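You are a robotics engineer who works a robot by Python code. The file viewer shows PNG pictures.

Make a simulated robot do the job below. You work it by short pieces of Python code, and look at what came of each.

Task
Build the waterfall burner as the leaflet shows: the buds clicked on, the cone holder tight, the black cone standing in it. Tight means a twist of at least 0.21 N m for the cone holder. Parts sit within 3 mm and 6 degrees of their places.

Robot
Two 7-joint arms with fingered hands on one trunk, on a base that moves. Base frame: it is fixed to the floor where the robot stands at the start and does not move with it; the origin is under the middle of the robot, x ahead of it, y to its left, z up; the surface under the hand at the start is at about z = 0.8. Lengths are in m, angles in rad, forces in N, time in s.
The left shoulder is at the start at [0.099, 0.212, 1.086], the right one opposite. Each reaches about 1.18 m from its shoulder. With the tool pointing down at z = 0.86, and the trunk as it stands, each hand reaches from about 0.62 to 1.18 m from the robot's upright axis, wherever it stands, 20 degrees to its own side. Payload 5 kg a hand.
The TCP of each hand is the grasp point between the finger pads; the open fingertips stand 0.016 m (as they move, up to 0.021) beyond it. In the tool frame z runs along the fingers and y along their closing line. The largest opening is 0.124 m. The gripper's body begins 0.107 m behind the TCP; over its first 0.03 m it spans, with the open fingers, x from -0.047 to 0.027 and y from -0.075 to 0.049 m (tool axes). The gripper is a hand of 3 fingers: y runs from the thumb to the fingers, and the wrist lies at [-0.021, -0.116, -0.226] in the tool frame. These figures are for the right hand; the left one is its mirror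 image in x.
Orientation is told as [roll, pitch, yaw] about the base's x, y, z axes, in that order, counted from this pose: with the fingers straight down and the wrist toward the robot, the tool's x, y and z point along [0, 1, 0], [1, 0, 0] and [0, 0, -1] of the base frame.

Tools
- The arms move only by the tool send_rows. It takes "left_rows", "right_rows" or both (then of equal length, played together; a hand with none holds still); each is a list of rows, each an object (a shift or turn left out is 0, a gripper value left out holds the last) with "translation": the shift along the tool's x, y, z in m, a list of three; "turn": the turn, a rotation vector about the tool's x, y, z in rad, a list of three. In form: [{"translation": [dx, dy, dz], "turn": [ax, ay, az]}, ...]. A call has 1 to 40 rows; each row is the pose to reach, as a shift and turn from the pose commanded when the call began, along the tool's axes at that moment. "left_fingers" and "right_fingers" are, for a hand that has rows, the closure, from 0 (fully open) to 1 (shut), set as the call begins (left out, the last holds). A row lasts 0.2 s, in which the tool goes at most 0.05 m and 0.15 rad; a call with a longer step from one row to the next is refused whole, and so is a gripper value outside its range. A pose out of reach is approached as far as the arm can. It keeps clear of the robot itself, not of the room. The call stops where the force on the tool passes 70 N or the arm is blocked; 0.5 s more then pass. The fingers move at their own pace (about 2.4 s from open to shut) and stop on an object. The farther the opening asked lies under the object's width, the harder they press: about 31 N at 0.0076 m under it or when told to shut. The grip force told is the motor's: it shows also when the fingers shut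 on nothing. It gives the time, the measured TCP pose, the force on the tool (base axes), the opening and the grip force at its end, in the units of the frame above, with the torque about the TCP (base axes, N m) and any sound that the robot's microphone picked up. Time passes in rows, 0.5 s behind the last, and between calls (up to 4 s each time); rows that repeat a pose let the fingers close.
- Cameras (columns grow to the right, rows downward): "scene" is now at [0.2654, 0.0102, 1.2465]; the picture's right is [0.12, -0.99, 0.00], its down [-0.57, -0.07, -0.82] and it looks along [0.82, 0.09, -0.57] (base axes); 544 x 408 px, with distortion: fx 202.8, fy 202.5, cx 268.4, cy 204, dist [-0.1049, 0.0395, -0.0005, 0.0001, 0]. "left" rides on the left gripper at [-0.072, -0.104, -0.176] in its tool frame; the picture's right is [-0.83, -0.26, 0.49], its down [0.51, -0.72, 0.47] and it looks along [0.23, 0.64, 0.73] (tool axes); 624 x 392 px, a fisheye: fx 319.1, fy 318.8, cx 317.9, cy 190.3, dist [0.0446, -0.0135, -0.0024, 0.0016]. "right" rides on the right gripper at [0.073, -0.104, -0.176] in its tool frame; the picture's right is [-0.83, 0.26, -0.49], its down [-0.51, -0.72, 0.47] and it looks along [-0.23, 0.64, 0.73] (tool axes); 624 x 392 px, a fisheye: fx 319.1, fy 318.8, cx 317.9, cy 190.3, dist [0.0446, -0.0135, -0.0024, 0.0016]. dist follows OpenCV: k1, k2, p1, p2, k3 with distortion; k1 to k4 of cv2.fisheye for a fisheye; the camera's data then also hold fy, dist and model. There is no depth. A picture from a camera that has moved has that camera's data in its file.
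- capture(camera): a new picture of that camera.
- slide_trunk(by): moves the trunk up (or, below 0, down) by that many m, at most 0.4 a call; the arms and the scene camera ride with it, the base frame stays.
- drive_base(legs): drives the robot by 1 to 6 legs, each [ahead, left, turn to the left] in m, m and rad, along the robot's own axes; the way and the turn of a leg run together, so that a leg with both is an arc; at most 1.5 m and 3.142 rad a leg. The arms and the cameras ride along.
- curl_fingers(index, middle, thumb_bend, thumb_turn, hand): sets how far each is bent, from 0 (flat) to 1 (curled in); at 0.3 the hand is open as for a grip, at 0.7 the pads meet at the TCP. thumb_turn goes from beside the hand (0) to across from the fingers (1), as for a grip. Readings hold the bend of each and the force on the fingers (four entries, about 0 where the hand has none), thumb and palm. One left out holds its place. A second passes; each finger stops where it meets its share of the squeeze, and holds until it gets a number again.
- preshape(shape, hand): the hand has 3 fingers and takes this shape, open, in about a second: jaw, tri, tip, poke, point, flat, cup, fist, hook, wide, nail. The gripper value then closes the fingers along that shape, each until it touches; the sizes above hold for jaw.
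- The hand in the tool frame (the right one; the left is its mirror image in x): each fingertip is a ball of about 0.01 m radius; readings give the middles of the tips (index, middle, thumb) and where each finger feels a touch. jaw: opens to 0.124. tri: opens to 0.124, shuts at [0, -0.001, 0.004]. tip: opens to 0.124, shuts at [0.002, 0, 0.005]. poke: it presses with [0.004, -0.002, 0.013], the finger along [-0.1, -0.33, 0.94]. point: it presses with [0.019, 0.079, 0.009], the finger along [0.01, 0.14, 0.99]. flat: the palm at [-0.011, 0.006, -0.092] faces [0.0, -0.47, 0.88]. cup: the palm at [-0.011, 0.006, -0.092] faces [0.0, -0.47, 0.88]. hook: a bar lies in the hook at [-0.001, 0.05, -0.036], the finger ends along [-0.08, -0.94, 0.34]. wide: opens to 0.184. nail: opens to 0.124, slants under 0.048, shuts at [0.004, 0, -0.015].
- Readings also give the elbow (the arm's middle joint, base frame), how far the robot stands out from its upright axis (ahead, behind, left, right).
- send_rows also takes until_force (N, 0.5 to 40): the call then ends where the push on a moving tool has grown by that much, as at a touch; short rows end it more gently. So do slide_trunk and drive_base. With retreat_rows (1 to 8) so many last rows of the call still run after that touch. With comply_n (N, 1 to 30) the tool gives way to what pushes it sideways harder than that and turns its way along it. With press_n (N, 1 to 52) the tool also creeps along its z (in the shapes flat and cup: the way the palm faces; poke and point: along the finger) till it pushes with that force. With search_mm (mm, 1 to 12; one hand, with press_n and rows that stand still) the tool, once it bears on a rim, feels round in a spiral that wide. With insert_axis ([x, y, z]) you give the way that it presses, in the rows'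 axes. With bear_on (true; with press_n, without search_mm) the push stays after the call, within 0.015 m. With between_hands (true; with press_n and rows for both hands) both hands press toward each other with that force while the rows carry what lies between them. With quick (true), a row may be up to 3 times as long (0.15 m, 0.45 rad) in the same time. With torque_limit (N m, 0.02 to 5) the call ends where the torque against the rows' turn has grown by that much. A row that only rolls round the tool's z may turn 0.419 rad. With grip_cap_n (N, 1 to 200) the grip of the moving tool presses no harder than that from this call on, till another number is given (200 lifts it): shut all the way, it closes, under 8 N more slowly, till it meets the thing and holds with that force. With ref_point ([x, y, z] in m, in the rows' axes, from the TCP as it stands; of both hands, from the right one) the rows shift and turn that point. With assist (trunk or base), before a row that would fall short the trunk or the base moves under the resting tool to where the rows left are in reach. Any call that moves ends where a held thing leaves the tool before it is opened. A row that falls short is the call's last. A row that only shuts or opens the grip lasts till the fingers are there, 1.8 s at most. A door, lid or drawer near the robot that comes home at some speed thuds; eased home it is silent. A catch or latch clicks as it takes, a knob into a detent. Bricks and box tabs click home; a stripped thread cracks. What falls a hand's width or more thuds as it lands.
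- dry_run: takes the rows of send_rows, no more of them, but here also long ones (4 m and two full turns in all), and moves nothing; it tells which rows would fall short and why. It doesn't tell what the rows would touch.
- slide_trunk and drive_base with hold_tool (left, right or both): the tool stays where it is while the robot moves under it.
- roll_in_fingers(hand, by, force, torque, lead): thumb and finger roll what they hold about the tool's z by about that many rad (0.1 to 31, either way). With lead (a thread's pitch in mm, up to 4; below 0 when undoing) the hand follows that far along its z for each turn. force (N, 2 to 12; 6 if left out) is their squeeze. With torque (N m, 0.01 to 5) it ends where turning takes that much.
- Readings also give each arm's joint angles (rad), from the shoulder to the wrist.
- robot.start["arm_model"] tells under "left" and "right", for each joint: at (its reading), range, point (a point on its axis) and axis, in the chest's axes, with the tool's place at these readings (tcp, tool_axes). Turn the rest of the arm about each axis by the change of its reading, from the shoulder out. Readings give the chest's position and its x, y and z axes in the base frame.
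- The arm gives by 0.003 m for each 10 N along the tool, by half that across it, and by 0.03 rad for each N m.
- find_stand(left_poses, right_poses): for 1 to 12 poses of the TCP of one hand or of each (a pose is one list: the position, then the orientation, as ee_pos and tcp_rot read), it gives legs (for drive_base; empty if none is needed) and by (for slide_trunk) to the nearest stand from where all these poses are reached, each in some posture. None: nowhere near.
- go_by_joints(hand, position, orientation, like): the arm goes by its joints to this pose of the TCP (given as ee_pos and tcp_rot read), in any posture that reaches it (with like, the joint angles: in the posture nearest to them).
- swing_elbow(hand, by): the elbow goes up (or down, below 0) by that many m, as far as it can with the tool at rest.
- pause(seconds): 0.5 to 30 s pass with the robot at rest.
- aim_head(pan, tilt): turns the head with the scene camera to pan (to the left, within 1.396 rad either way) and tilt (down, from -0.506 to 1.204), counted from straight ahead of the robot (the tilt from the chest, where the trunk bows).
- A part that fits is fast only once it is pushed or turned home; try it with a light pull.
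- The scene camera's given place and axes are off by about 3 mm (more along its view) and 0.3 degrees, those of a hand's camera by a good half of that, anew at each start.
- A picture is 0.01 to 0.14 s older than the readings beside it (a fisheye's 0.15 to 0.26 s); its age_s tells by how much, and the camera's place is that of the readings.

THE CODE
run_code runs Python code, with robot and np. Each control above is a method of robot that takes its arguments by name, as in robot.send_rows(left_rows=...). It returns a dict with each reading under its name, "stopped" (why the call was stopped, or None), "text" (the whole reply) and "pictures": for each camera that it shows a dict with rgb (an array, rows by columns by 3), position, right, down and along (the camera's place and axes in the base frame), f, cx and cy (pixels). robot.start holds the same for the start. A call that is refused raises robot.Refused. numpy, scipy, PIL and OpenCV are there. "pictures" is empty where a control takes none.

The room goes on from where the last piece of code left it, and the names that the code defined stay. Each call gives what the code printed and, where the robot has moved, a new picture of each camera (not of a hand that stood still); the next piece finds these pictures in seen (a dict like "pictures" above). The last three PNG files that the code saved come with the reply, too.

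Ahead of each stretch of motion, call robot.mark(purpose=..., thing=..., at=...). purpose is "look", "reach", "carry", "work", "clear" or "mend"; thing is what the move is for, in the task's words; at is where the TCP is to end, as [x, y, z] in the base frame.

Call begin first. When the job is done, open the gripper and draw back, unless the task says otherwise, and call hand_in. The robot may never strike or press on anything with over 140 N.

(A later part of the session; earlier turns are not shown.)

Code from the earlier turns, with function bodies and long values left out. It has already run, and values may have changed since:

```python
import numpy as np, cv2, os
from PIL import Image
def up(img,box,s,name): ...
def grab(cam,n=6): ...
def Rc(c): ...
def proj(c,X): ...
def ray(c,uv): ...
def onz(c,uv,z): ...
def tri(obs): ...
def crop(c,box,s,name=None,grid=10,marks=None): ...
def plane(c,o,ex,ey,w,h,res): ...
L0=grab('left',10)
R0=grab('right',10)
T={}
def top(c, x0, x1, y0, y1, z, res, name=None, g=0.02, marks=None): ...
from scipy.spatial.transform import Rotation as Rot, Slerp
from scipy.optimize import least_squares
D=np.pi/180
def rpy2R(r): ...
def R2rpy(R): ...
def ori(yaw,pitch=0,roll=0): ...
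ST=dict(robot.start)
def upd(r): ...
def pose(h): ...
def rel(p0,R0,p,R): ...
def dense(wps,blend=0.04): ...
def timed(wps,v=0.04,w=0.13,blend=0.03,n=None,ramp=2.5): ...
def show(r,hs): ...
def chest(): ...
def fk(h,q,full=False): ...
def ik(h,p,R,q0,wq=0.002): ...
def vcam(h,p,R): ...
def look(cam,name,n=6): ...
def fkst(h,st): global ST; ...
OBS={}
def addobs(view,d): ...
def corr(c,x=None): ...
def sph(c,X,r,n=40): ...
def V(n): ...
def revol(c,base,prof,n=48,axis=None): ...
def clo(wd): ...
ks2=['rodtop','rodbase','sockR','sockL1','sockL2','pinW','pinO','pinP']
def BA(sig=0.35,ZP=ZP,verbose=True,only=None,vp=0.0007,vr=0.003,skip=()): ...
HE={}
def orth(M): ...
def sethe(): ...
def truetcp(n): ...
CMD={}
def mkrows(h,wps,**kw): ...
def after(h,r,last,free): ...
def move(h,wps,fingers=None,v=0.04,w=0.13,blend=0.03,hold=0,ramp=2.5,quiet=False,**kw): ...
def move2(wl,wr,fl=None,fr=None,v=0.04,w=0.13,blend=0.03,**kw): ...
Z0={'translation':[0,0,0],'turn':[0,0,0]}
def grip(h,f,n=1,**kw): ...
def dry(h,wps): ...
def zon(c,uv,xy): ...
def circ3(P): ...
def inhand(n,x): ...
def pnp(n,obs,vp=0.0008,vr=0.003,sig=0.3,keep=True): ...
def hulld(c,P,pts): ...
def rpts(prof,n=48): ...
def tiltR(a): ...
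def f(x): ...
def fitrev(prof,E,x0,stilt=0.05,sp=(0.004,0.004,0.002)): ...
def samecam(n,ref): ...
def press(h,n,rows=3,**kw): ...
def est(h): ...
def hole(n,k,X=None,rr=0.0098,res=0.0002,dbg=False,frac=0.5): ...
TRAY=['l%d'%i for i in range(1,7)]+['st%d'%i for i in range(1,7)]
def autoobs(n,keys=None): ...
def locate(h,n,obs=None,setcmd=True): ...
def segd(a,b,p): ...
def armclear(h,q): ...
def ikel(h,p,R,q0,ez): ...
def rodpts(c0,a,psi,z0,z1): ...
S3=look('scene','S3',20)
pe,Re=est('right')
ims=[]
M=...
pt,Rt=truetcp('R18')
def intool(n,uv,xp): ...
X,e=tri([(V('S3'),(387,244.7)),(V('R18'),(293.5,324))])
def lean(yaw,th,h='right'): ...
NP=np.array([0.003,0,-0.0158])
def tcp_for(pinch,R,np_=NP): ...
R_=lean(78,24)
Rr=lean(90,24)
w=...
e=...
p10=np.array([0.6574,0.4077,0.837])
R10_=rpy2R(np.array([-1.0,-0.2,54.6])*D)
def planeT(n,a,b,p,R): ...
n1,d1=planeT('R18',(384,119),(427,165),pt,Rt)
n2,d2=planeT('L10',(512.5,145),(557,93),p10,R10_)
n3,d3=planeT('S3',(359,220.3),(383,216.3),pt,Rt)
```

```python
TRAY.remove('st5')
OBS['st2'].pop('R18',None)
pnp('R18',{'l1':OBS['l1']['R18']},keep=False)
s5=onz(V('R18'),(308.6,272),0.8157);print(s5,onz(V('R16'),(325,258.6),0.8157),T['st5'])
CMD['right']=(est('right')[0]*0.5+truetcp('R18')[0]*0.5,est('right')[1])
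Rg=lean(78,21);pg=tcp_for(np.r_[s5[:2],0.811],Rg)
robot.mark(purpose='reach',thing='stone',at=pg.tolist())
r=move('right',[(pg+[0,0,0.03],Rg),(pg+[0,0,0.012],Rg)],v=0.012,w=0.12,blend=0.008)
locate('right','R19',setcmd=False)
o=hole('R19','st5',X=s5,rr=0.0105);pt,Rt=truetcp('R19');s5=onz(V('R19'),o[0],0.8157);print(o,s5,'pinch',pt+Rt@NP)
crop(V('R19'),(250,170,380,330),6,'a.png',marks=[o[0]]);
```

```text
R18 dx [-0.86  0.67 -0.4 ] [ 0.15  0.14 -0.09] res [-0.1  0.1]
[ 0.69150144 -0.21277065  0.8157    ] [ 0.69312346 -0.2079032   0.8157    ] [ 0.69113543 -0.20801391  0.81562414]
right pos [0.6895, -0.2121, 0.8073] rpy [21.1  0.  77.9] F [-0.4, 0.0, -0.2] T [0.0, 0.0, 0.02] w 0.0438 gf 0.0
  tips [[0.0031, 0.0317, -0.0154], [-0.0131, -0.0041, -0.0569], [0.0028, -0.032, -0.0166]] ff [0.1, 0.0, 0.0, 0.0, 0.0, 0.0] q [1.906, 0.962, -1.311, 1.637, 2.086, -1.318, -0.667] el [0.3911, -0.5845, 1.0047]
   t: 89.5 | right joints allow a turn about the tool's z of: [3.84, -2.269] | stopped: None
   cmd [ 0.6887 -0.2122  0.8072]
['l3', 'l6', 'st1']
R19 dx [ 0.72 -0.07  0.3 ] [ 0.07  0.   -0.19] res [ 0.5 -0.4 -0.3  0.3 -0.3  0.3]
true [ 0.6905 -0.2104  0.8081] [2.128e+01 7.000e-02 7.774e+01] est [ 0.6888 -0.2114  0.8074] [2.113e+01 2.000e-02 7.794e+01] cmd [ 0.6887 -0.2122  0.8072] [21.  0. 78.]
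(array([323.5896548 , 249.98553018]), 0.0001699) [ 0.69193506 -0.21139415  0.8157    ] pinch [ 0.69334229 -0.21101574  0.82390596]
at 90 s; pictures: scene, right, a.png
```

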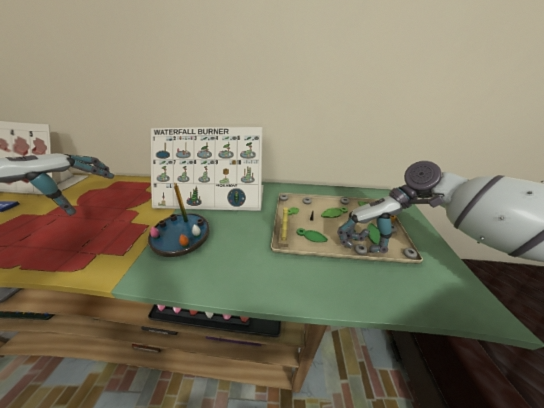

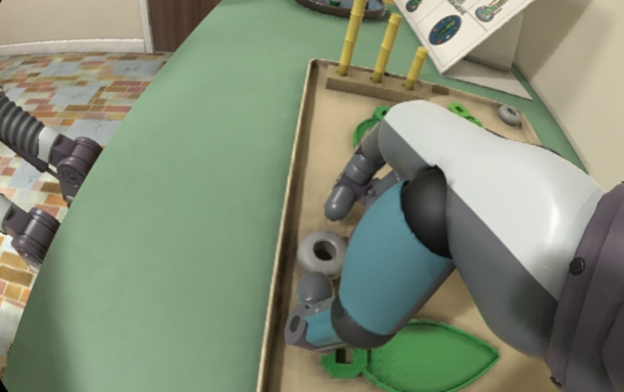

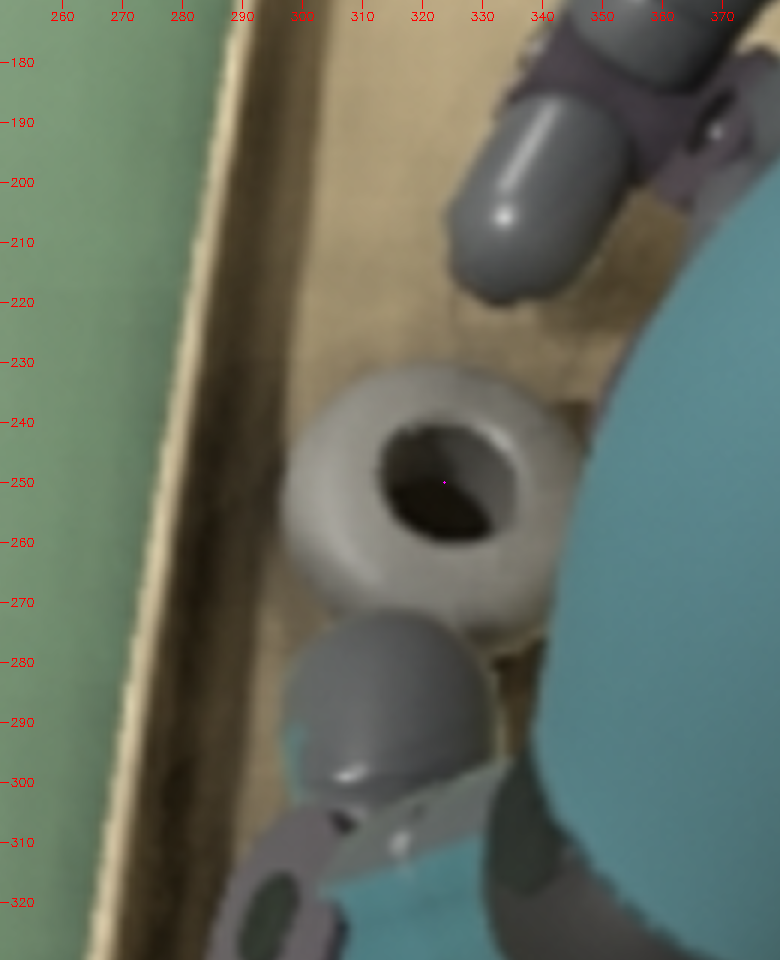

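```python
p0,Rp=CMD['right'];d=np.array([-0.0010,-0.0003,0])
r=move('right',[(p0+d+[0,0,-0.003],Rp),(p0+d+[0,0,-0.018],Rp)],v=0.004,blend=0.001,ramp=1,until_force=2.5)
print('pinch',est('right')[0]+est('right')[1]@NP)
```

```text
right pos [0.689, -0.2107, 0.7995] rpy [21.   0.  77.9] F [0.4, -0.4, 0.9] T [0.0, -0.01, -0.01] w 0.0438 gf 0.1
  tips [[0.0031, 0.0317, -0.0154], [-0.0131, -0.0041, -0.0569], [0.0028, -0.032, -0.0166]] ff [0.7, 0.1, 0.1, 0.0, 0.0, 0.1] q [1.892, 0.963, -1.307, 1.637, 2.079, -1.311, -0.674] el [0.3884, -0.5845, 1.0031]
   t: 91.0 | right_touch: [[-0.0031, 0.0258, -0.0056], -, -] | right joints allow a turn about the tool's z of: [3.84, -2.269] | stopped in row 5 (right hand): the force on the tool changed by as much as was asked; the commanded pose now lies on the row's line, as far along as the tool got | stopped: stopped in row 5 (right hand): the force on the tool changed by as much as was asked; the commanded pose now lies on the row's line, as far along as the tool got
   cmd [ 0.6883 -0.211   0.7999]
pinch [ 0.69110426 -0.2116474   0.8157207 ]
at 91 s; pictures: scene, right
```

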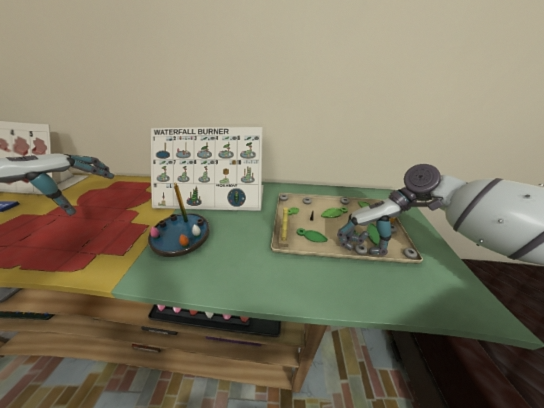

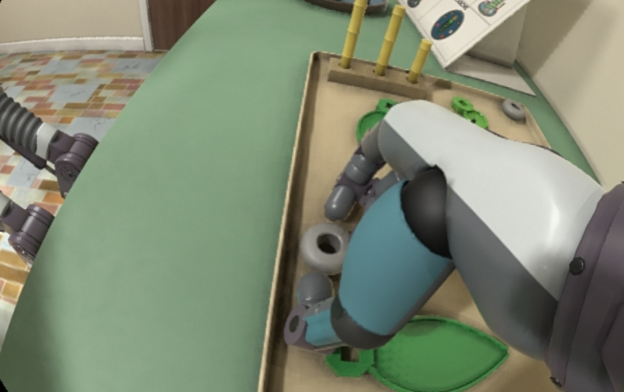

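```python
def down_axis(h): return (CMD[h][1].T@np.array([0,0,-1.])).tolist()
try:
    r=upd(robot.send_rows(right_rows=[Z0]*3,right_fingers=1.0,grip_cap_n=6,press_n=3,insert_axis=down_axis('right')));after('right',r,CMD['right'],False);show(r,['right'])
except robot.Refused as e: print(e)
look('right','R20',4)
crop(V('R20'),(270,190,370,310),8,'a.png');
```

```text
right pos [0.688, -0.2127, 0.7981] rpy [21.   0.1 77.9] F [0.4, -1.4, 2.5] T [-0.1, 0.0, 0.0] w 0.0302 gf 5.8
  tips [[0.0044, 0.0242, -0.015], [-0.0129, -0.003, -0.0701], [0.0032, -0.027, -0.0174]] ff [5.5, 0.1, 0.0, 0.0, 8.5, 0.0] q [1.89, 0.963, -1.306, 1.635, 2.077, -1.312, -0.674] el [0.3884, -0.5845, 1.0031]
   t: 93.2 | left_mean force: [-0.07, 0.21, -0.1] | right_mean force: [-0.14, -0.89, 3.11] | right_touch: [[0.0015, 0.0177, -0.0157], -, [0.0011, -0.0183, -0.0127]] | right joints allow a turn about the tool's z of: [3.84, -2.269] | stopped: None
at 93 s; pictures: scene, right, a.png
```

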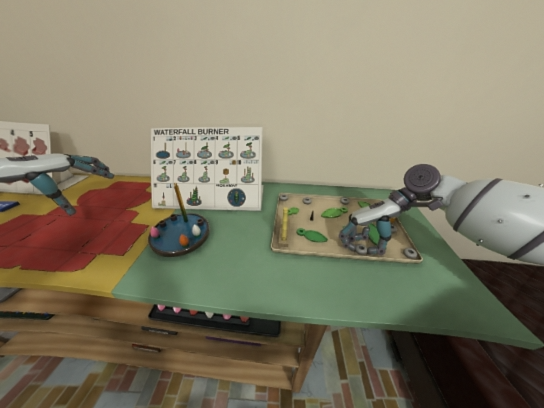

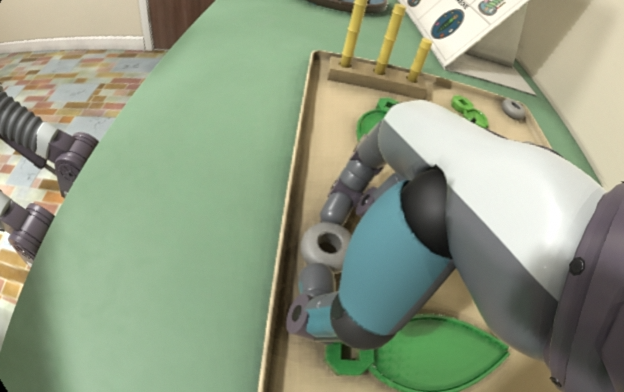

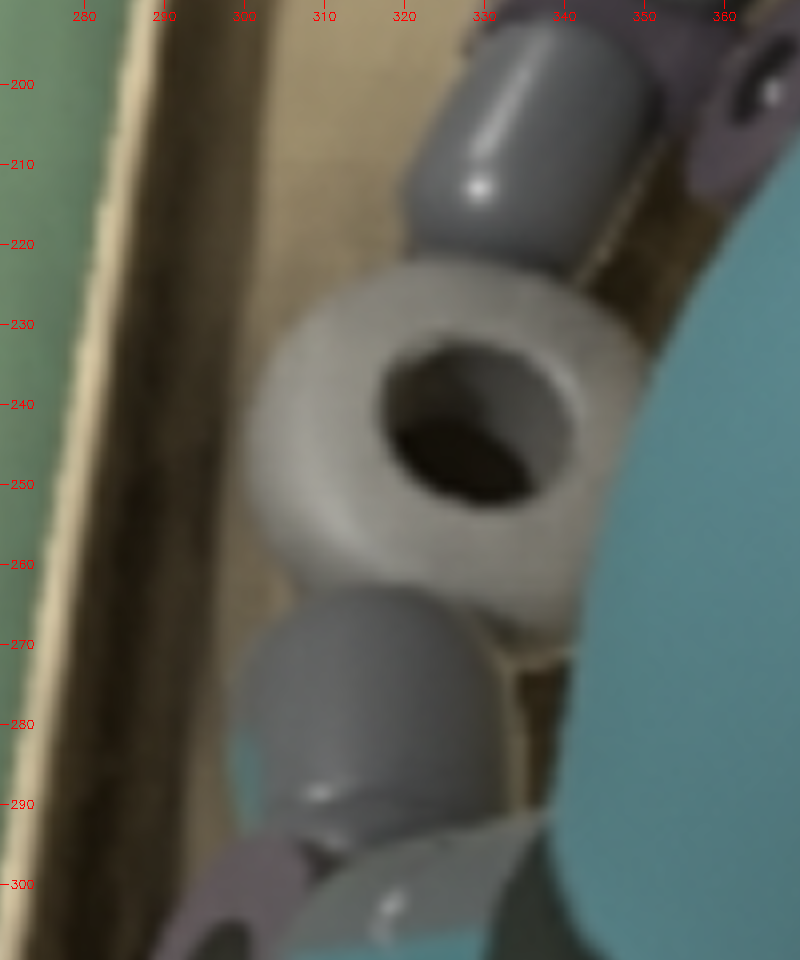

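```python
p0,Rp=CMD['right']
robot.mark(purpose='carry',thing='stone',at=[0.741,0.343,0.98])
r=move('right',[(p0+[0,0,0.035],Rp)],v=0.008,ramp=1.5)
look('right','R21',4)
Image.fromarray(np.hstack([crop(V(n),(280,195,370,305),8) for n in('R20','R21')])).save('a.png')
```

```text
right pos [0.6885, -0.2138, 0.8342] rpy [21.   0.  77.8] F [-1.3, 0.1, -0.8] T [0.04, 0.01, 0.02] w 0.0301 gf 5.6
  tips [[0.0044, 0.0242, -0.015], [-0.0131, -0.0022, -0.071], [0.0033, -0.0265, -0.0161]] ff [5.2, 0.0, 0.1, 0.0, 5.6, 0.0] q [1.92, 0.965, -1.276, 1.646, 2.089, -1.353, -0.637] el [0.3934, -0.5828, 1.0102]
   t: 94.7 | right_touch: [[0.0016, 0.0191, -0.0151], -, [0.0021, -0.0178, -0.0155]] | right joints allow a turn about the tool's z of: [3.84, -2.269] | stopped: None
   cmd [ 0.6879 -0.2126  0.8337]
at 95 s; pictures: scene, right, a.png
```

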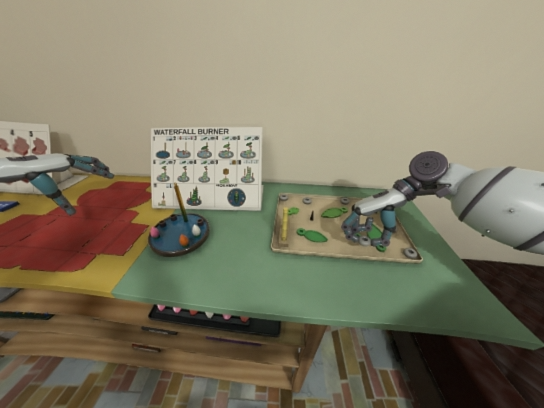

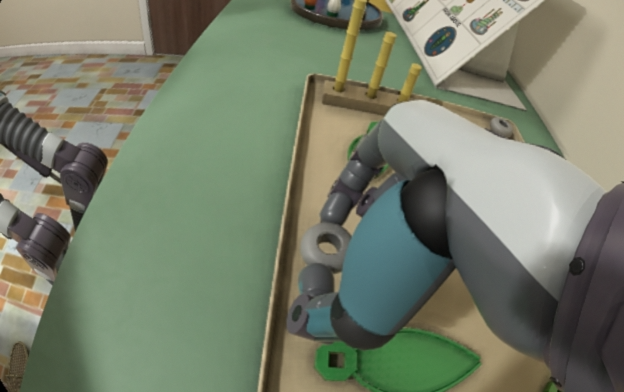

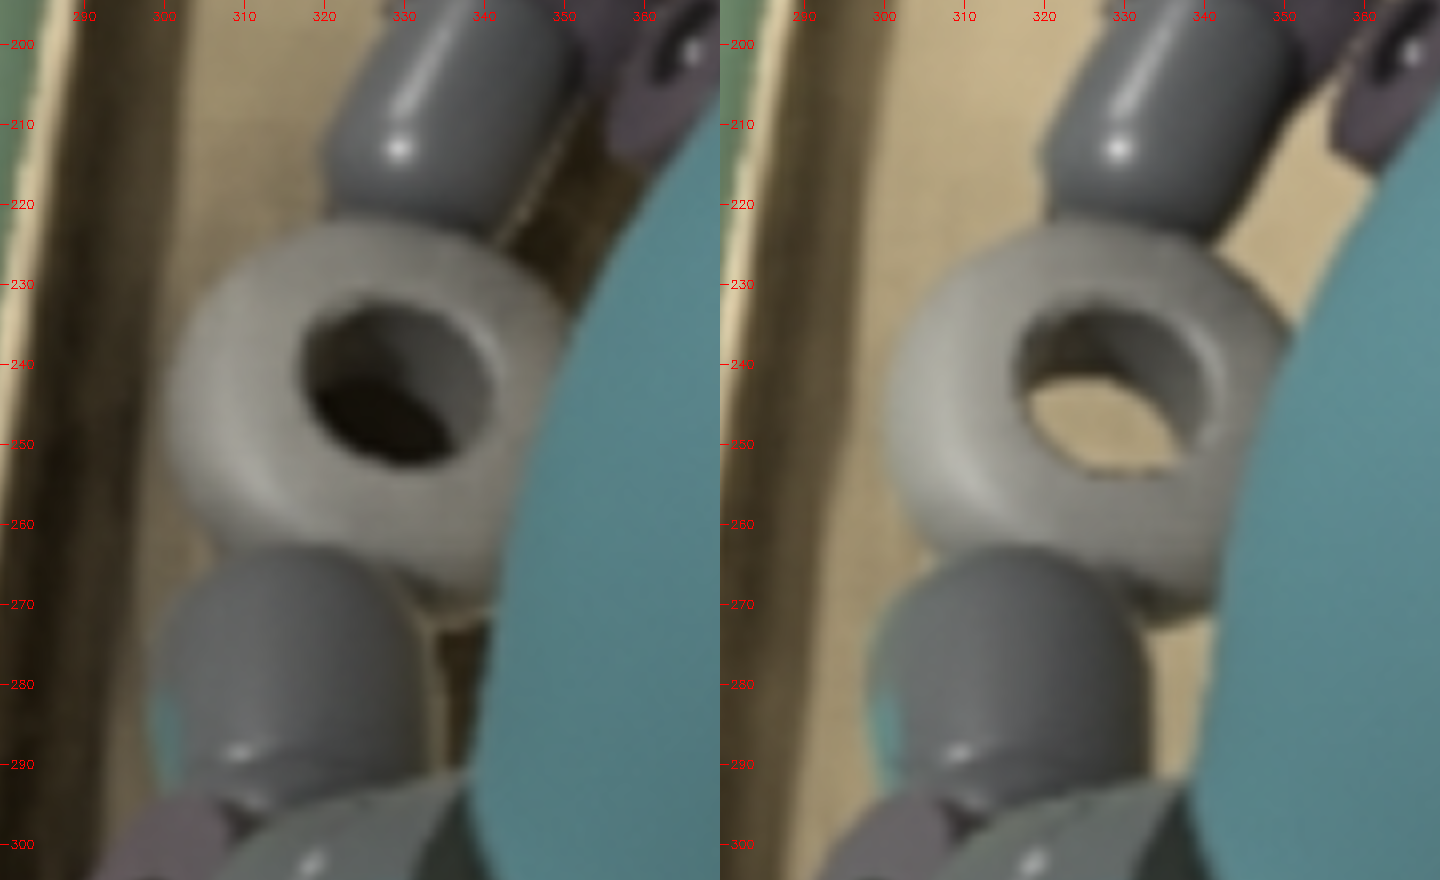

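```python
def lined(c,A,B,pts):
    s=np.linspace(0,1,60)[:,None];U=proj(c,A+(B-A)*s);out=[]
    for p in pts:
        i=np.argmin(np.linalg.norm(U[:-1]-p,axis=1));e=U[i+1]-U[i];e/=np.linalg.norm(e);out.append(e[0]*(p[1]-U[i][1])-e[1]*(p[0]-U[i][0]))
    return np.array(out)
pnp('R13',{'sockR':(410.5,382.5),'rodbase':(387.8,326)},keep=False,sig=0.5)
def f(x):
    M=rodpts(x[:2],x[2],x[3],x[4],x[5]) # 0:(+,+) 1:(+,-) 2:(-,-) 3:(-,+)
    r_=[hulld(V('L1'),M,[(472.8,67.5),(477.7,80),(499.7,135),(510.7,164.3),(483,62.5),(487.3,71),(511.5,135),(519.7,161),(514,165.6),(518.7,164)]),
       lined(V('L1'),M[3],M[7],np.array([(479.2,68),(486.7,85.5)])),
       (proj(V('L1'),M[7])-(479,67.7)),
       hulld(V('L0'),M,[(445.3,311.5),(451,309),(448,310.5),(430.5,296.8),(436.5,292.3),(440,306.3),(445,301.3)]),
       0.5*hulld(V('R13'),M,[(382.7,323),(385,332.3),(400,318),(400,328.5),(460,301),(470,311)])]
    return np.concatenate(r_)
s=least_squares(f,[0.7455,0.343,0.009,0,0.814,0.95],x_scale=[.001,.001,.001,.02,.001,.001]);print(s.x.round(4),s.x[3]/D,s.fun.round(1))
print('stud top',zon(V('L1'),(474.5,55),s.x[:2]))
ims=[top(V(n),0.59,0.80,0.235,0.445,0.8195,0.0003,g=0.02,marks=list(rodpts(s.x[:2],s.x[2],s.x[3],0,1)[:4])) for n in('L0','R9')]
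Image.fromarray(np.hstack(ims)).save('a.png')
for k in ks2: print(k,T[k].round(4))
```

```text
R13 dx [-0.67  0.1  -0.11] [ 0.01  0.1  -0.14] res [-0.4  0.6  0.2 -0.5]
[ 0.7459  0.3431  0.0088 -0.0179  0.8139  0.9501] -1.0270225936602677 [ 0.3  0.3 -0.   0.5  0.6  0.9  1.1 -0.4  0.2  0.1 -0.4 -0.5  0.2 -0.8
 -0.1 -0.1 -0.8 -0.1 -2.  -0.  -1.1 -0.1  0.3 -0.5  0.5 -1.6  1.6]
stud top [0.74512128 0.34244167 0.96235907]
rodtop [0.7448 0.3423 0.9616]
rodbase [0.7465 0.3435 0.8165]
sockR [0.7393 0.2877 0.8296]
sockL1 [0.7518 0.3912 0.8296]
sockL2 [0.7153 0.412  0.8295]
pinW [0.6869 0.277  0.82  ]
pinO [0.6417 0.296  0.82  ]
pinP [0.6608 0.4022 0.8201]
at 95 s; pictures: a.png
```

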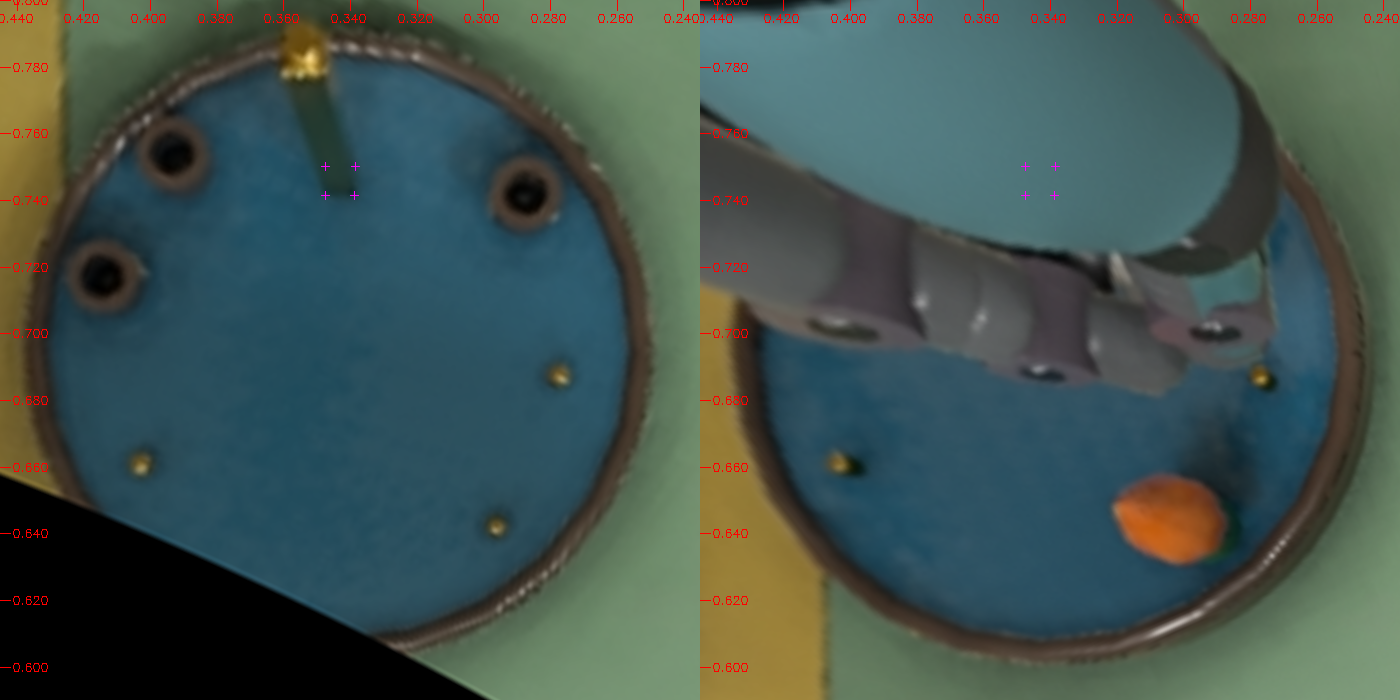

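```python
ROD=np.array([0.7455,0.3428,0.962]);T['rodtop']=ROD.copy()
def toolray(h,uv):
    t,M=HE[h];c=dict(R0 if h=='right' else L0);c['position']=t;c['right'],c['down'],c['along']=M
    return t,ray(c,uv)[0]
def toolplane(h,uv,p,n):
    o,v=toolray(h,uv);return o+v*((p-o)@n)/(v@n)
def upt(th,h='right'): return np.array([np.sin(th*D)*(1 if h=='right' else -1),0,-np.cos(th*D)])
HT=toolplane('right',(328.8,242.7),NP+0.0025*upt(21),upt(21));print(HT)
Rr=lean(88,21);ph=np.r_[ROD[:2],0.99]-Rr@HT
p0,Rp=CMD['right']
wps=[(np.array([p0[0],p0[1]+0.01,0.93]),Rp),(np.array([0.70,-0.10,0.99]),lean(80,21)),(np.array([0.74,0.30,0.99]),Rr),(ph,Rr)]
robot.mark(purpose='carry',thing='stone',at=ph.tolist())
r=move('right',wps,blend=0.025)
print(armclear('right',ST['right_joint angles']))
look('right','R22');look('left','L11');samecam('L11','L2')
def ring(X,r,n=24,Rm=np.eye(3)):
    t=np.linspace(0,2*np.pi,n,endpoint=False);return X+np.c_[r*np.cos(t),r*np.sin(t),0*t]@Rm.T
pe,Re=est('right');hx=pe+Re@HT;print('hole',hx)
crop(V('R22'),(210,190,370,350),6,'a.png',marks=proj(V('R22'),np.array([ROD,T['pinW']])))
crop(V('L11'),(430,0,520,90),10,'b.png',marks=proj(V('L11'),np.vstack([ring(hx,0.0073),ring(hx-[0,0,0.007],0.0168),ROD])));
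```

```text
[ 0.00372839 -0.00062895 -0.01819826]
right pos [0.7424, 0.3448, 0.9714] rpy [21.1  0.1 88. ] F [-0.2, 0.1, -0.3] T [-0.01, 0.0, 0.02] w 0.0299 gf 6.0
  tips [[0.0037, 0.0247, -0.0147], [-0.0131, -0.0022, -0.071], [0.0031, -0.0263, -0.0165]] ff [5.8, 0.1, 0.0, 0.0, 6.1, 0.0] q [2.276, -0.115, -1.466, 0.873, 2.18, -1.295, -0.471] el [0.5702, -0.124, 1.1212]
   t: 99.1 | right_touch: [[0.0021, 0.0184, -0.0149], -, [0.0014, -0.0179, -0.0159]] | right joints allow a turn about the tool's z of: [2.094, -0.524] | stopped: None
   cmd [0.7425 0.3435 0.9717]
(array([0.212, 0.369]), array([ 0.569, -0.121,  1.122]))
hole [0.7452362  0.34390908 0.98979619]
at 99 s; pictures: scene, right, a.png, b.png
```

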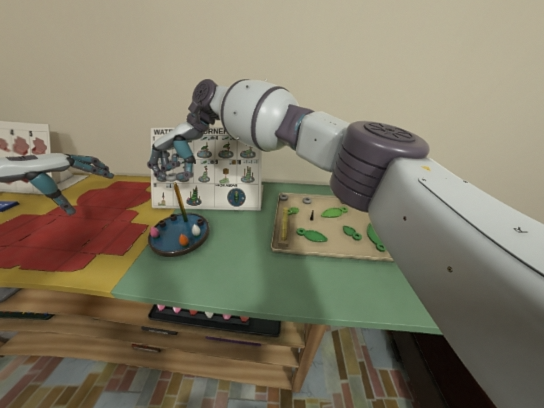

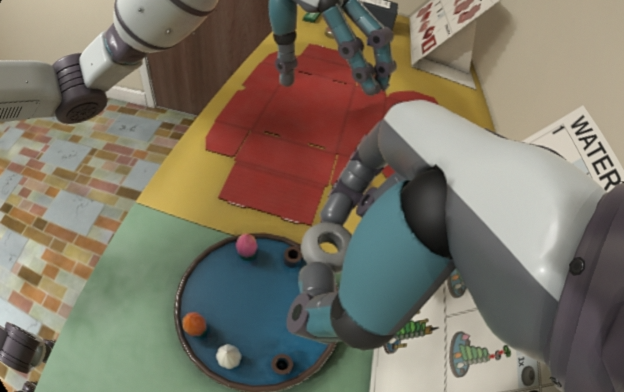

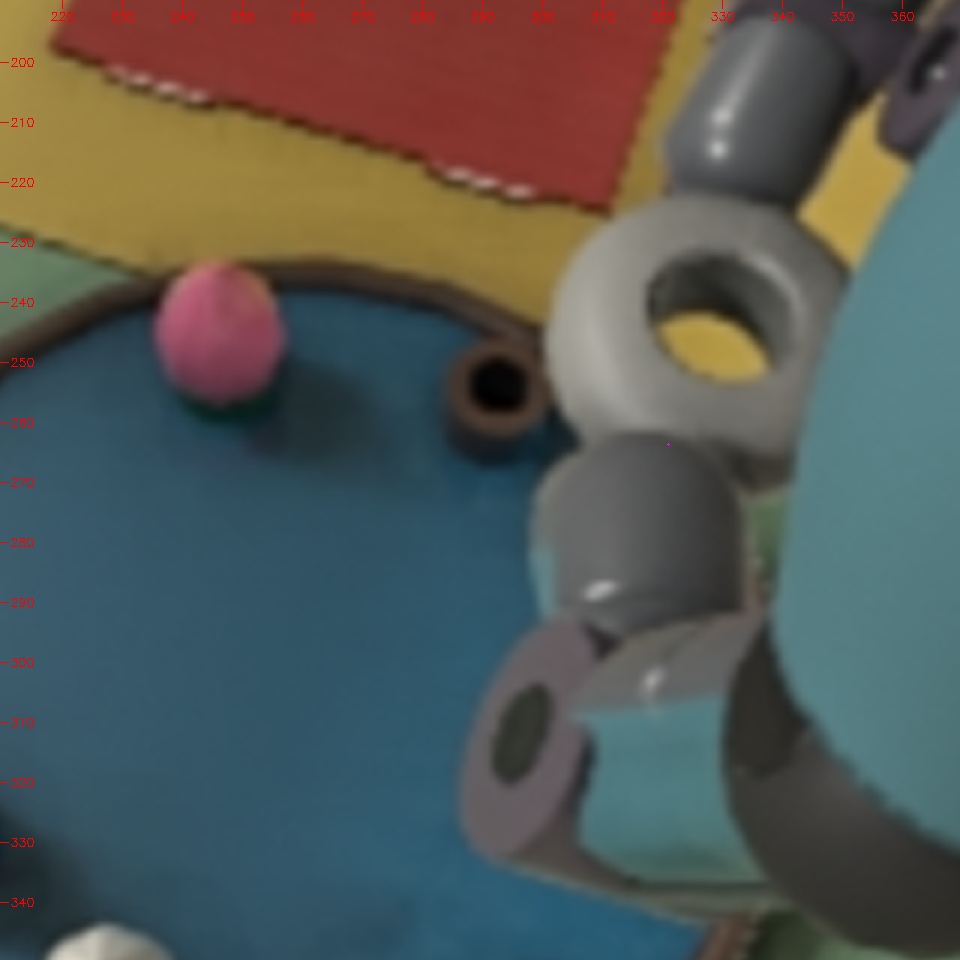

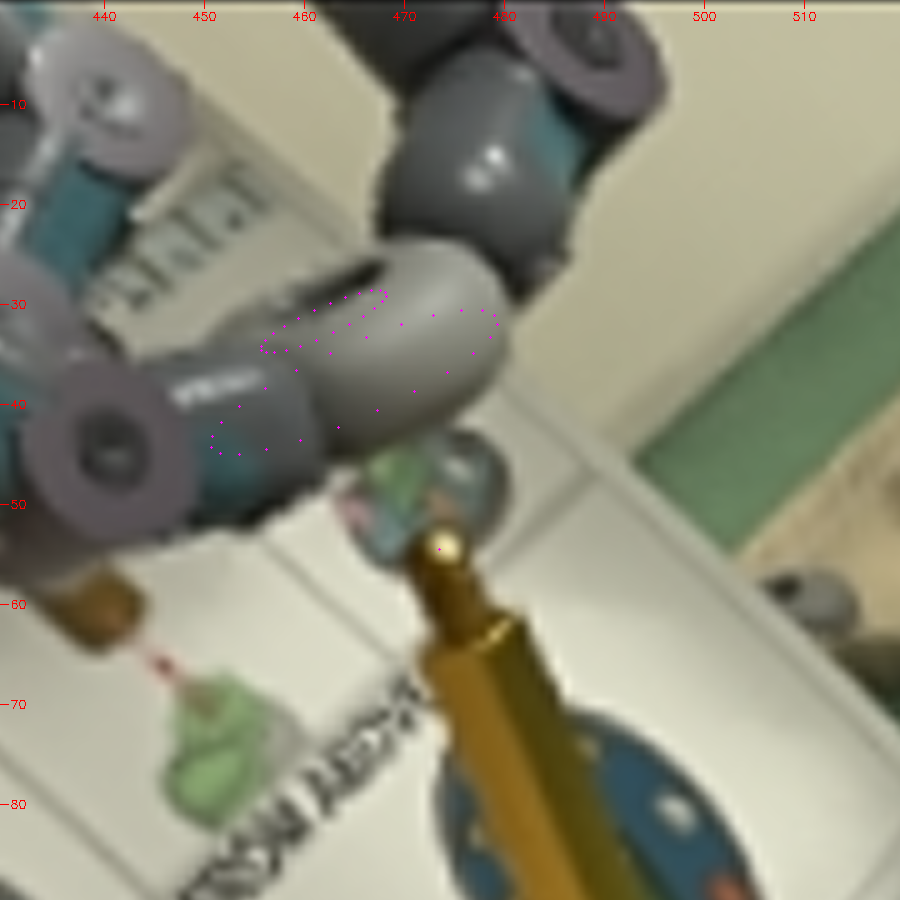

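```python
def sock(n,k):
    o=hole(n,k,rr=0.0085,frac=0.6)
    return None if o is None else (o[0],round(o[1]*1e6))
for k in('sockL2','sockR'):print(k,sock('R22',k),proj(V('R22'),T[k]))
ob={k:sock('R22',k)[0] for k in('sockL2','sockR')}
pnp('R22',ob)
for k in('sockL2','sockR','sockL1'):print(k,sock('L11',k),proj(V('L11'),T[k]))
X,e=tri([(V('R22'),(329.7,242.2)),(V('L11'),(462.4,28.6))]);print(X,e)
pt,Rt=truetcp('R22');print(pt,R2rpy(Rt)/D,'in tool',Rt.T@(X-pt),HT)
print(zon(V('L11'),(473.5,54),ROD[:2]))
crop(V('R22'),(160,220,320,392),6,'a.png',marks=proj(V('R22'),np.array([T['sockL2'],T['sockR']]+[np.r_[T[k][:2],0.858] for k in('pinO','pinW','pinP')])));
```

```text
sockL2 (array([292.56727477, 253.82414318]), 101) [290.34732878 254.12493951]
sockR (array([281.65103906, 363.87100594]), 102) [279.59515176 364.30798717]
R22 dx [-0.76  0.11 -0.18] [ 0.04  0.25 -0.02] res [-0.2 -0.   0.   0. ]
sockL2 (array([501.93620466, 193.44335363]), 119) [502.89674472 194.78344342]
sockR (array([535.30805323, 126.73917708]), 109) [535.8549049  127.61498771]
sockL1 (array([487.28303568, 175.58972035]), 112) [487.74562982 176.68759936]
[0.74424422 0.34225139 0.99240023] [array([-0.2,  0.1]), array([-0.1,  0. ])]
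[0.74090296 0.34425583 0.97116407] [21.36511121  0.20458369 88.22344715] in tool [ 0.004566   -0.0019757  -0.02100963] [ 0.00372839 -0.00062895 -0.01819826]
[0.74527227 0.3425966  0.96244295]
at 99 s; pictures: a.png
```

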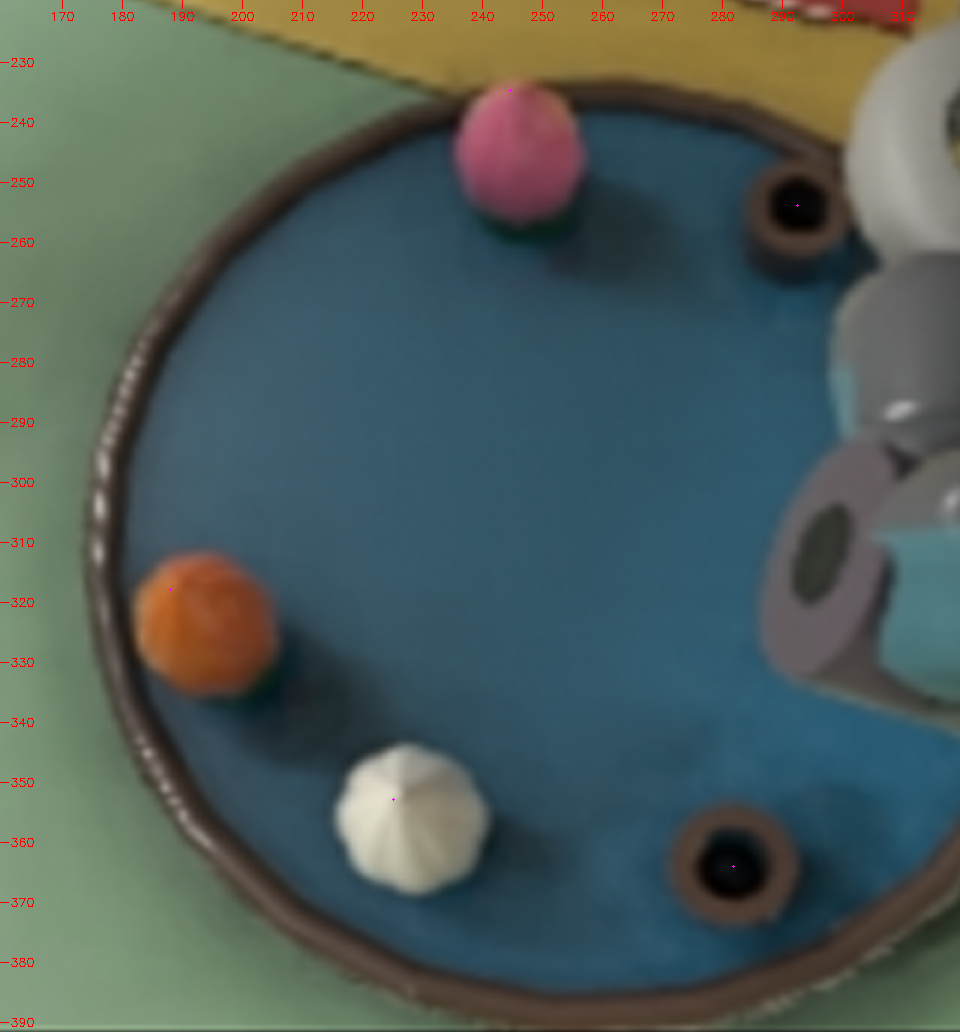

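```python
p0,Rp=CMD['right'];d=np.r_[ROD[:2]-X[:2],0]*0.9
robot.mark(purpose='carry',thing='stone',at=(p0+d+[0,0,-0.155]).tolist())
r=move('right',[(p0+d+[0,0,-0.008],Rp),(p0+d+[0,0,-0.062],Rp)],v=0.005,blend=0.002,ramp=1,until_force=2.0)
look('right','R23');look('left','L12');samecam('L12','L2')
crop(V('R23'),(280,170,380,300),7,'a.png')
crop(V('L12'),(430,10,540,130),8,'b.png');
```

```text
right pos [0.7435, 0.343, 0.945] rpy [21.1  0.1 88.1] F [-0.5, -1.9, -1.1] T [0.0, 0.0, 0.01] w 0.0299 gf 6.1
  tips [[0.0037, 0.0247, -0.0147], [-0.0131, -0.0022, -0.071], [0.0042, -0.0264, -0.0174]] ff [5.5, 0.0, 0.1, 0.0, 7.2, 0.0] q [2.238, -0.108, -1.463, 0.885, 2.15, -1.276, -0.48] el [0.57, -0.1222, 1.1046]
   t: 101.2 | right_touch: [[0.0022, 0.0175, -0.0146], -, [0.002, -0.0189, -0.0155]] | right joints allow a turn about the tool's z of: [2.094, -0.524] | stopped in row 8 (right hand): the force on the tool changed by as much as was asked; the commanded pose now lies on the row's line, as far along as the tool got | stopped: stopped in row 8 (right hand): the force on the tool changed by as much as was asked; the commanded pose now lies on the row's line, as far along as the tool got
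   cmd [0.7437 0.343  0.9451]
at 101 s; pictures: scene, right, a.png, b.png
```

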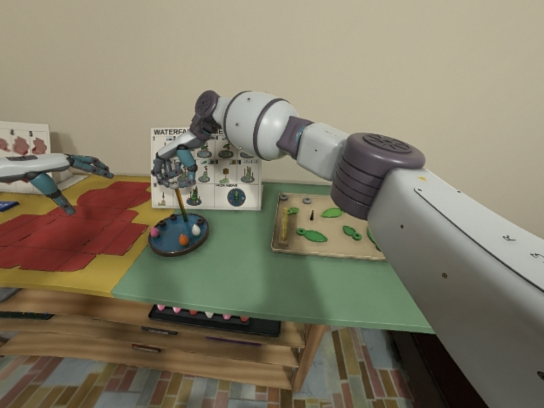

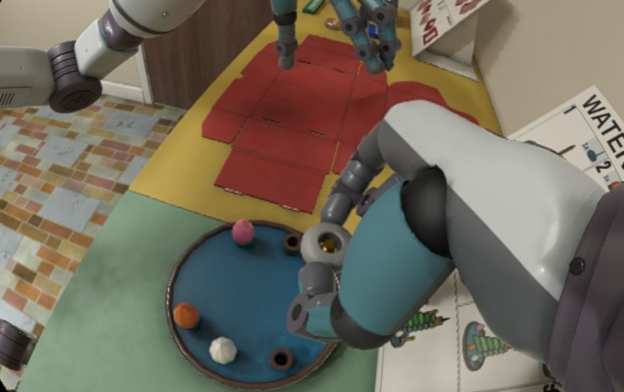

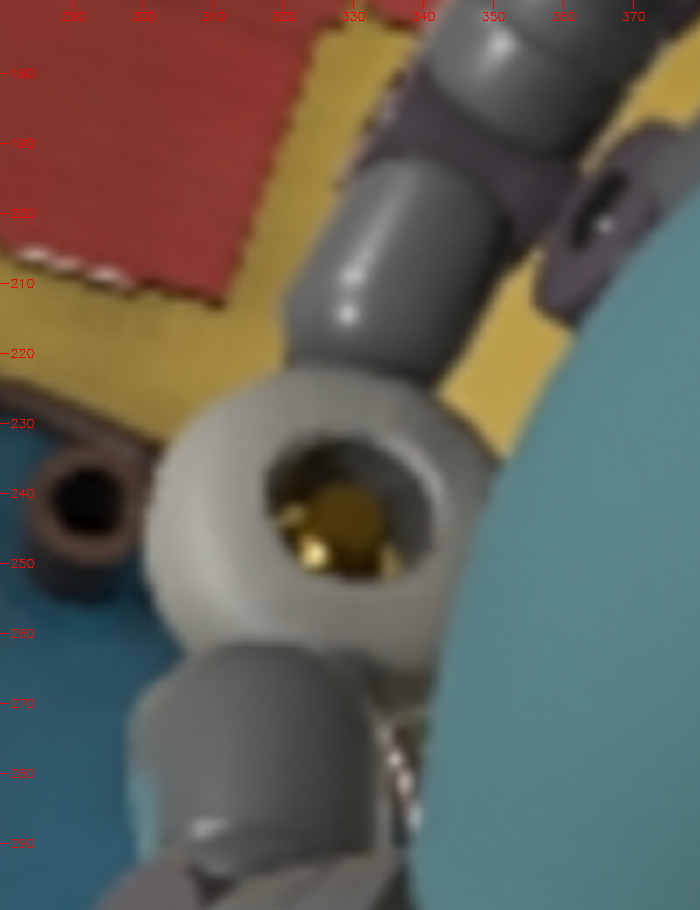

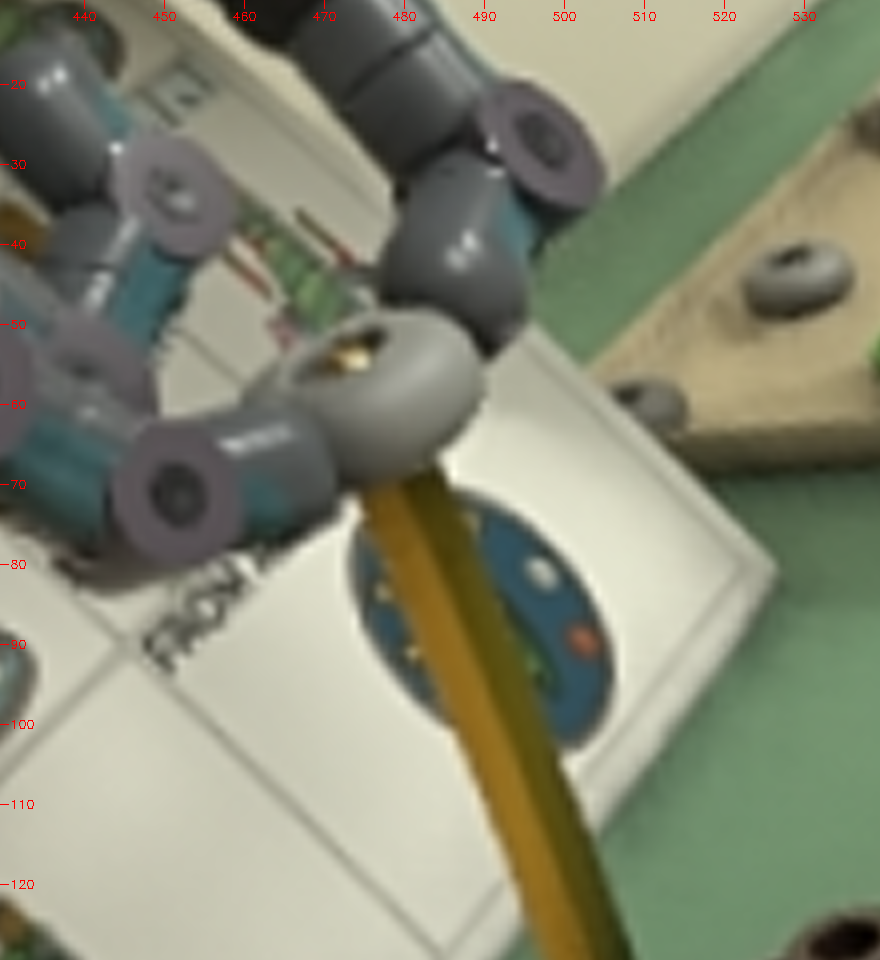

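```python
p0,Rp=CMD['right'];d=np.array([0.0002,-0.0007,0])
r=move('right',[(p0+d+[0,0,-0.001],Rp),(p0+d+[0,0,-0.065],Rp)],v=0.005,blend=0.001,ramp=1,until_force=3.0)
print(armclear('right',ST['right_joint angles']))
look('right','R24');look('left','L13');samecam('L13','L2')
crop(V('R24'),(280,100,420,300),5,'a.png')
crop(V('L13'),(420,0,580,180),6,'b.png');
```

```text
right pos [0.7444, 0.3426, 0.9222] rpy [21.1  0.1 88.1] F [-0.9, -1.1, 0.3] T [-0.01, -0.01, -0.02] w 0.0301 gf 6.0
  tips [[0.0042, 0.0242, -0.0154], [-0.0131, -0.0022, -0.071], [0.0029, -0.026, -0.0163]] ff [6.2, 0.1, 0.0, 0.0, 7.1, 0.1] q [2.208, -0.105, -1.459, 0.892, 2.126, -1.264, -0.487] el [0.5708, -0.1258, 1.0924]
   t: 103.1 | right_touch: [[0.0022, 0.0183, -0.0145], -, [0.0023, -0.0175, -0.0166]] | right joints allow a turn about the tool's z of: [2.094, -0.524] | stopped in row 7 (right hand): the force on the tool changed by as much as was asked; the commanded pose now lies on the row's line, as far along as the tool got | stopped: stopped in row 7 (right hand): the force on the tool changed by as much as was asked; the commanded pose now lies on the row's line, as far along as the tool got
   cmd [0.7443 0.3428 0.9235]
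(array([0.175, 0.397]), array([ 0.571, -0.126,  1.091]))
at 103 s; pictures: scene, right, a.png, b.png
```

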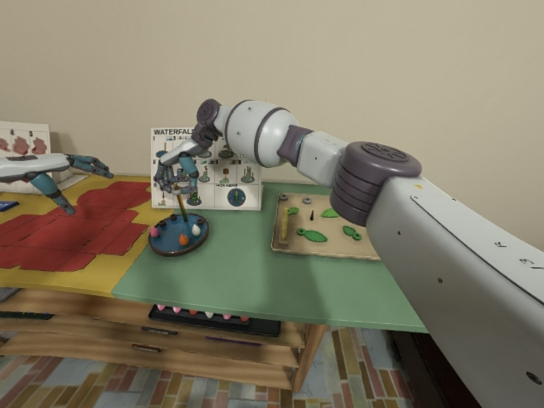

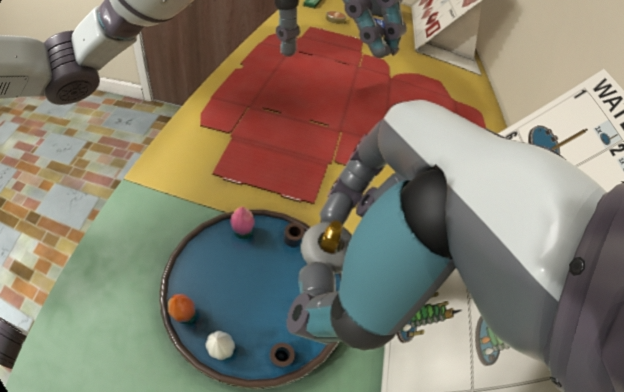

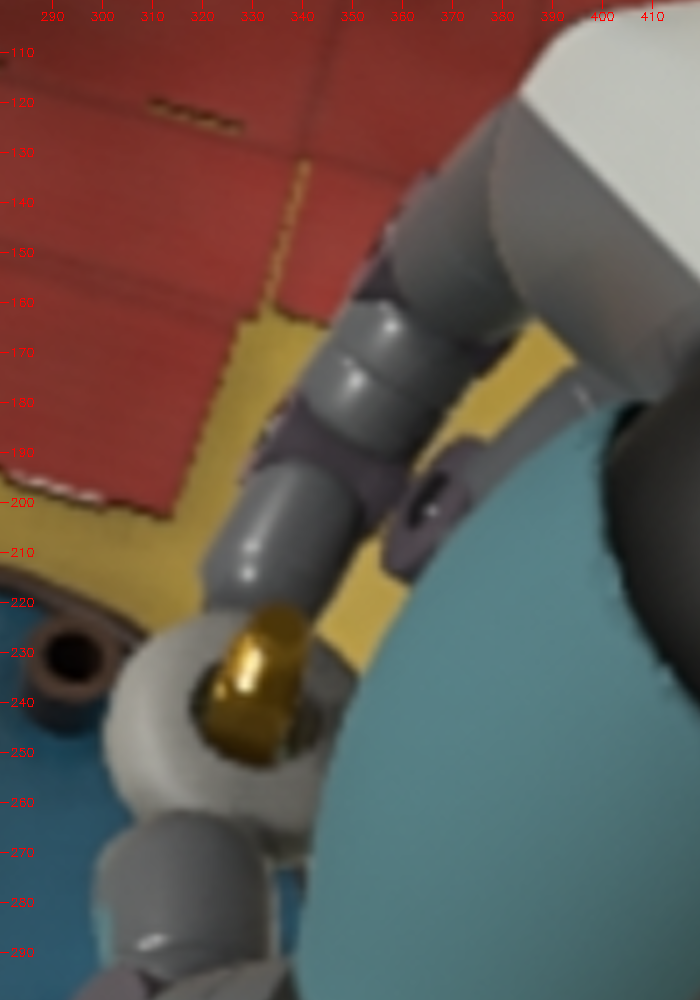

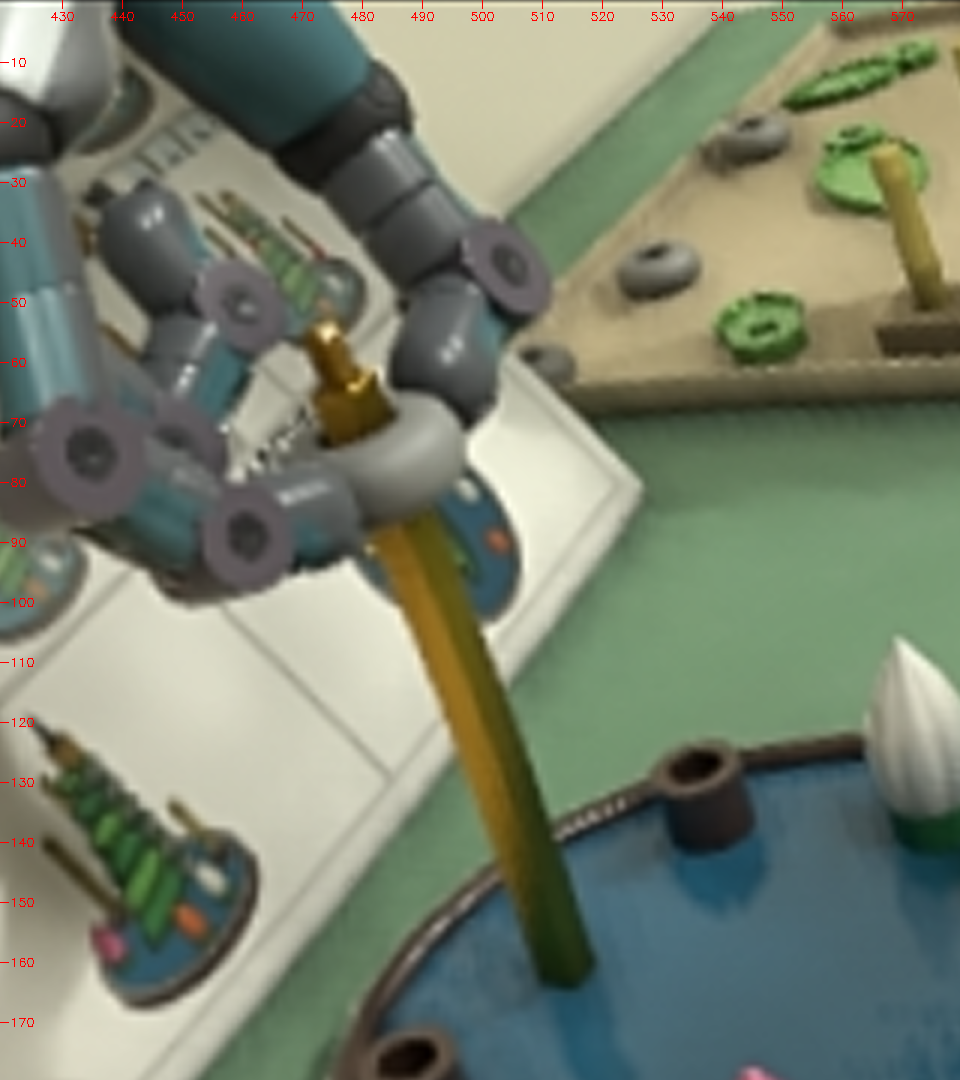

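```python
p0,Rp=CMD['right'];d=np.array([-0.0004,-0.0004,0])
r=move('right',[(p0+d+[0,0,-0.001],Rp),(p0+d+[0,0,-0.062],Rp)],v=0.005,blend=0.001,ramp=1,until_force=5.0,comply_n=1.2)
print(armclear('right',ST['right_joint angles']))
look('right','R25');look('left','L14');samecam('L14','L2')
crop(V('R25'),(280,80,440,300),4.5,'a.png')
crop(V('L14'),(420,10,590,200),6,'b.png');
```

```text
right pos [0.7452, 0.3437, 0.8621] rpy [21.1  0.1 88.1] F [-2.2, -0.3, 0.7] T [-0.04, -0.07, 0.0] w 0.0301 gf 5.8
  tips [[0.0042, 0.0242, -0.0154], [-0.0131, -0.0022, -0.071], [0.0048, -0.0257, -0.0166]] ff [6.2, 0.0, 0.0, 0.0, 7.1, 0.0] q [2.126, -0.105, -1.464, 0.894, 2.07, -1.227, -0.52] el [0.5719, -0.1289, 1.0502]
   t: 106.3 | right_touch: [[0.0028, 0.018, -0.015], -, [0.0019, -0.0182, -0.0165]] | right joints allow a turn about the tool's z of: [2.094, -0.524] | stopped: None
   cmd [0.7447 0.3435 0.8621]
(array([0.127, 0.422]), array([ 0.569, -0.126,  1.052]))
at 106 s; pictures: scene, right, a.png, b.png
```

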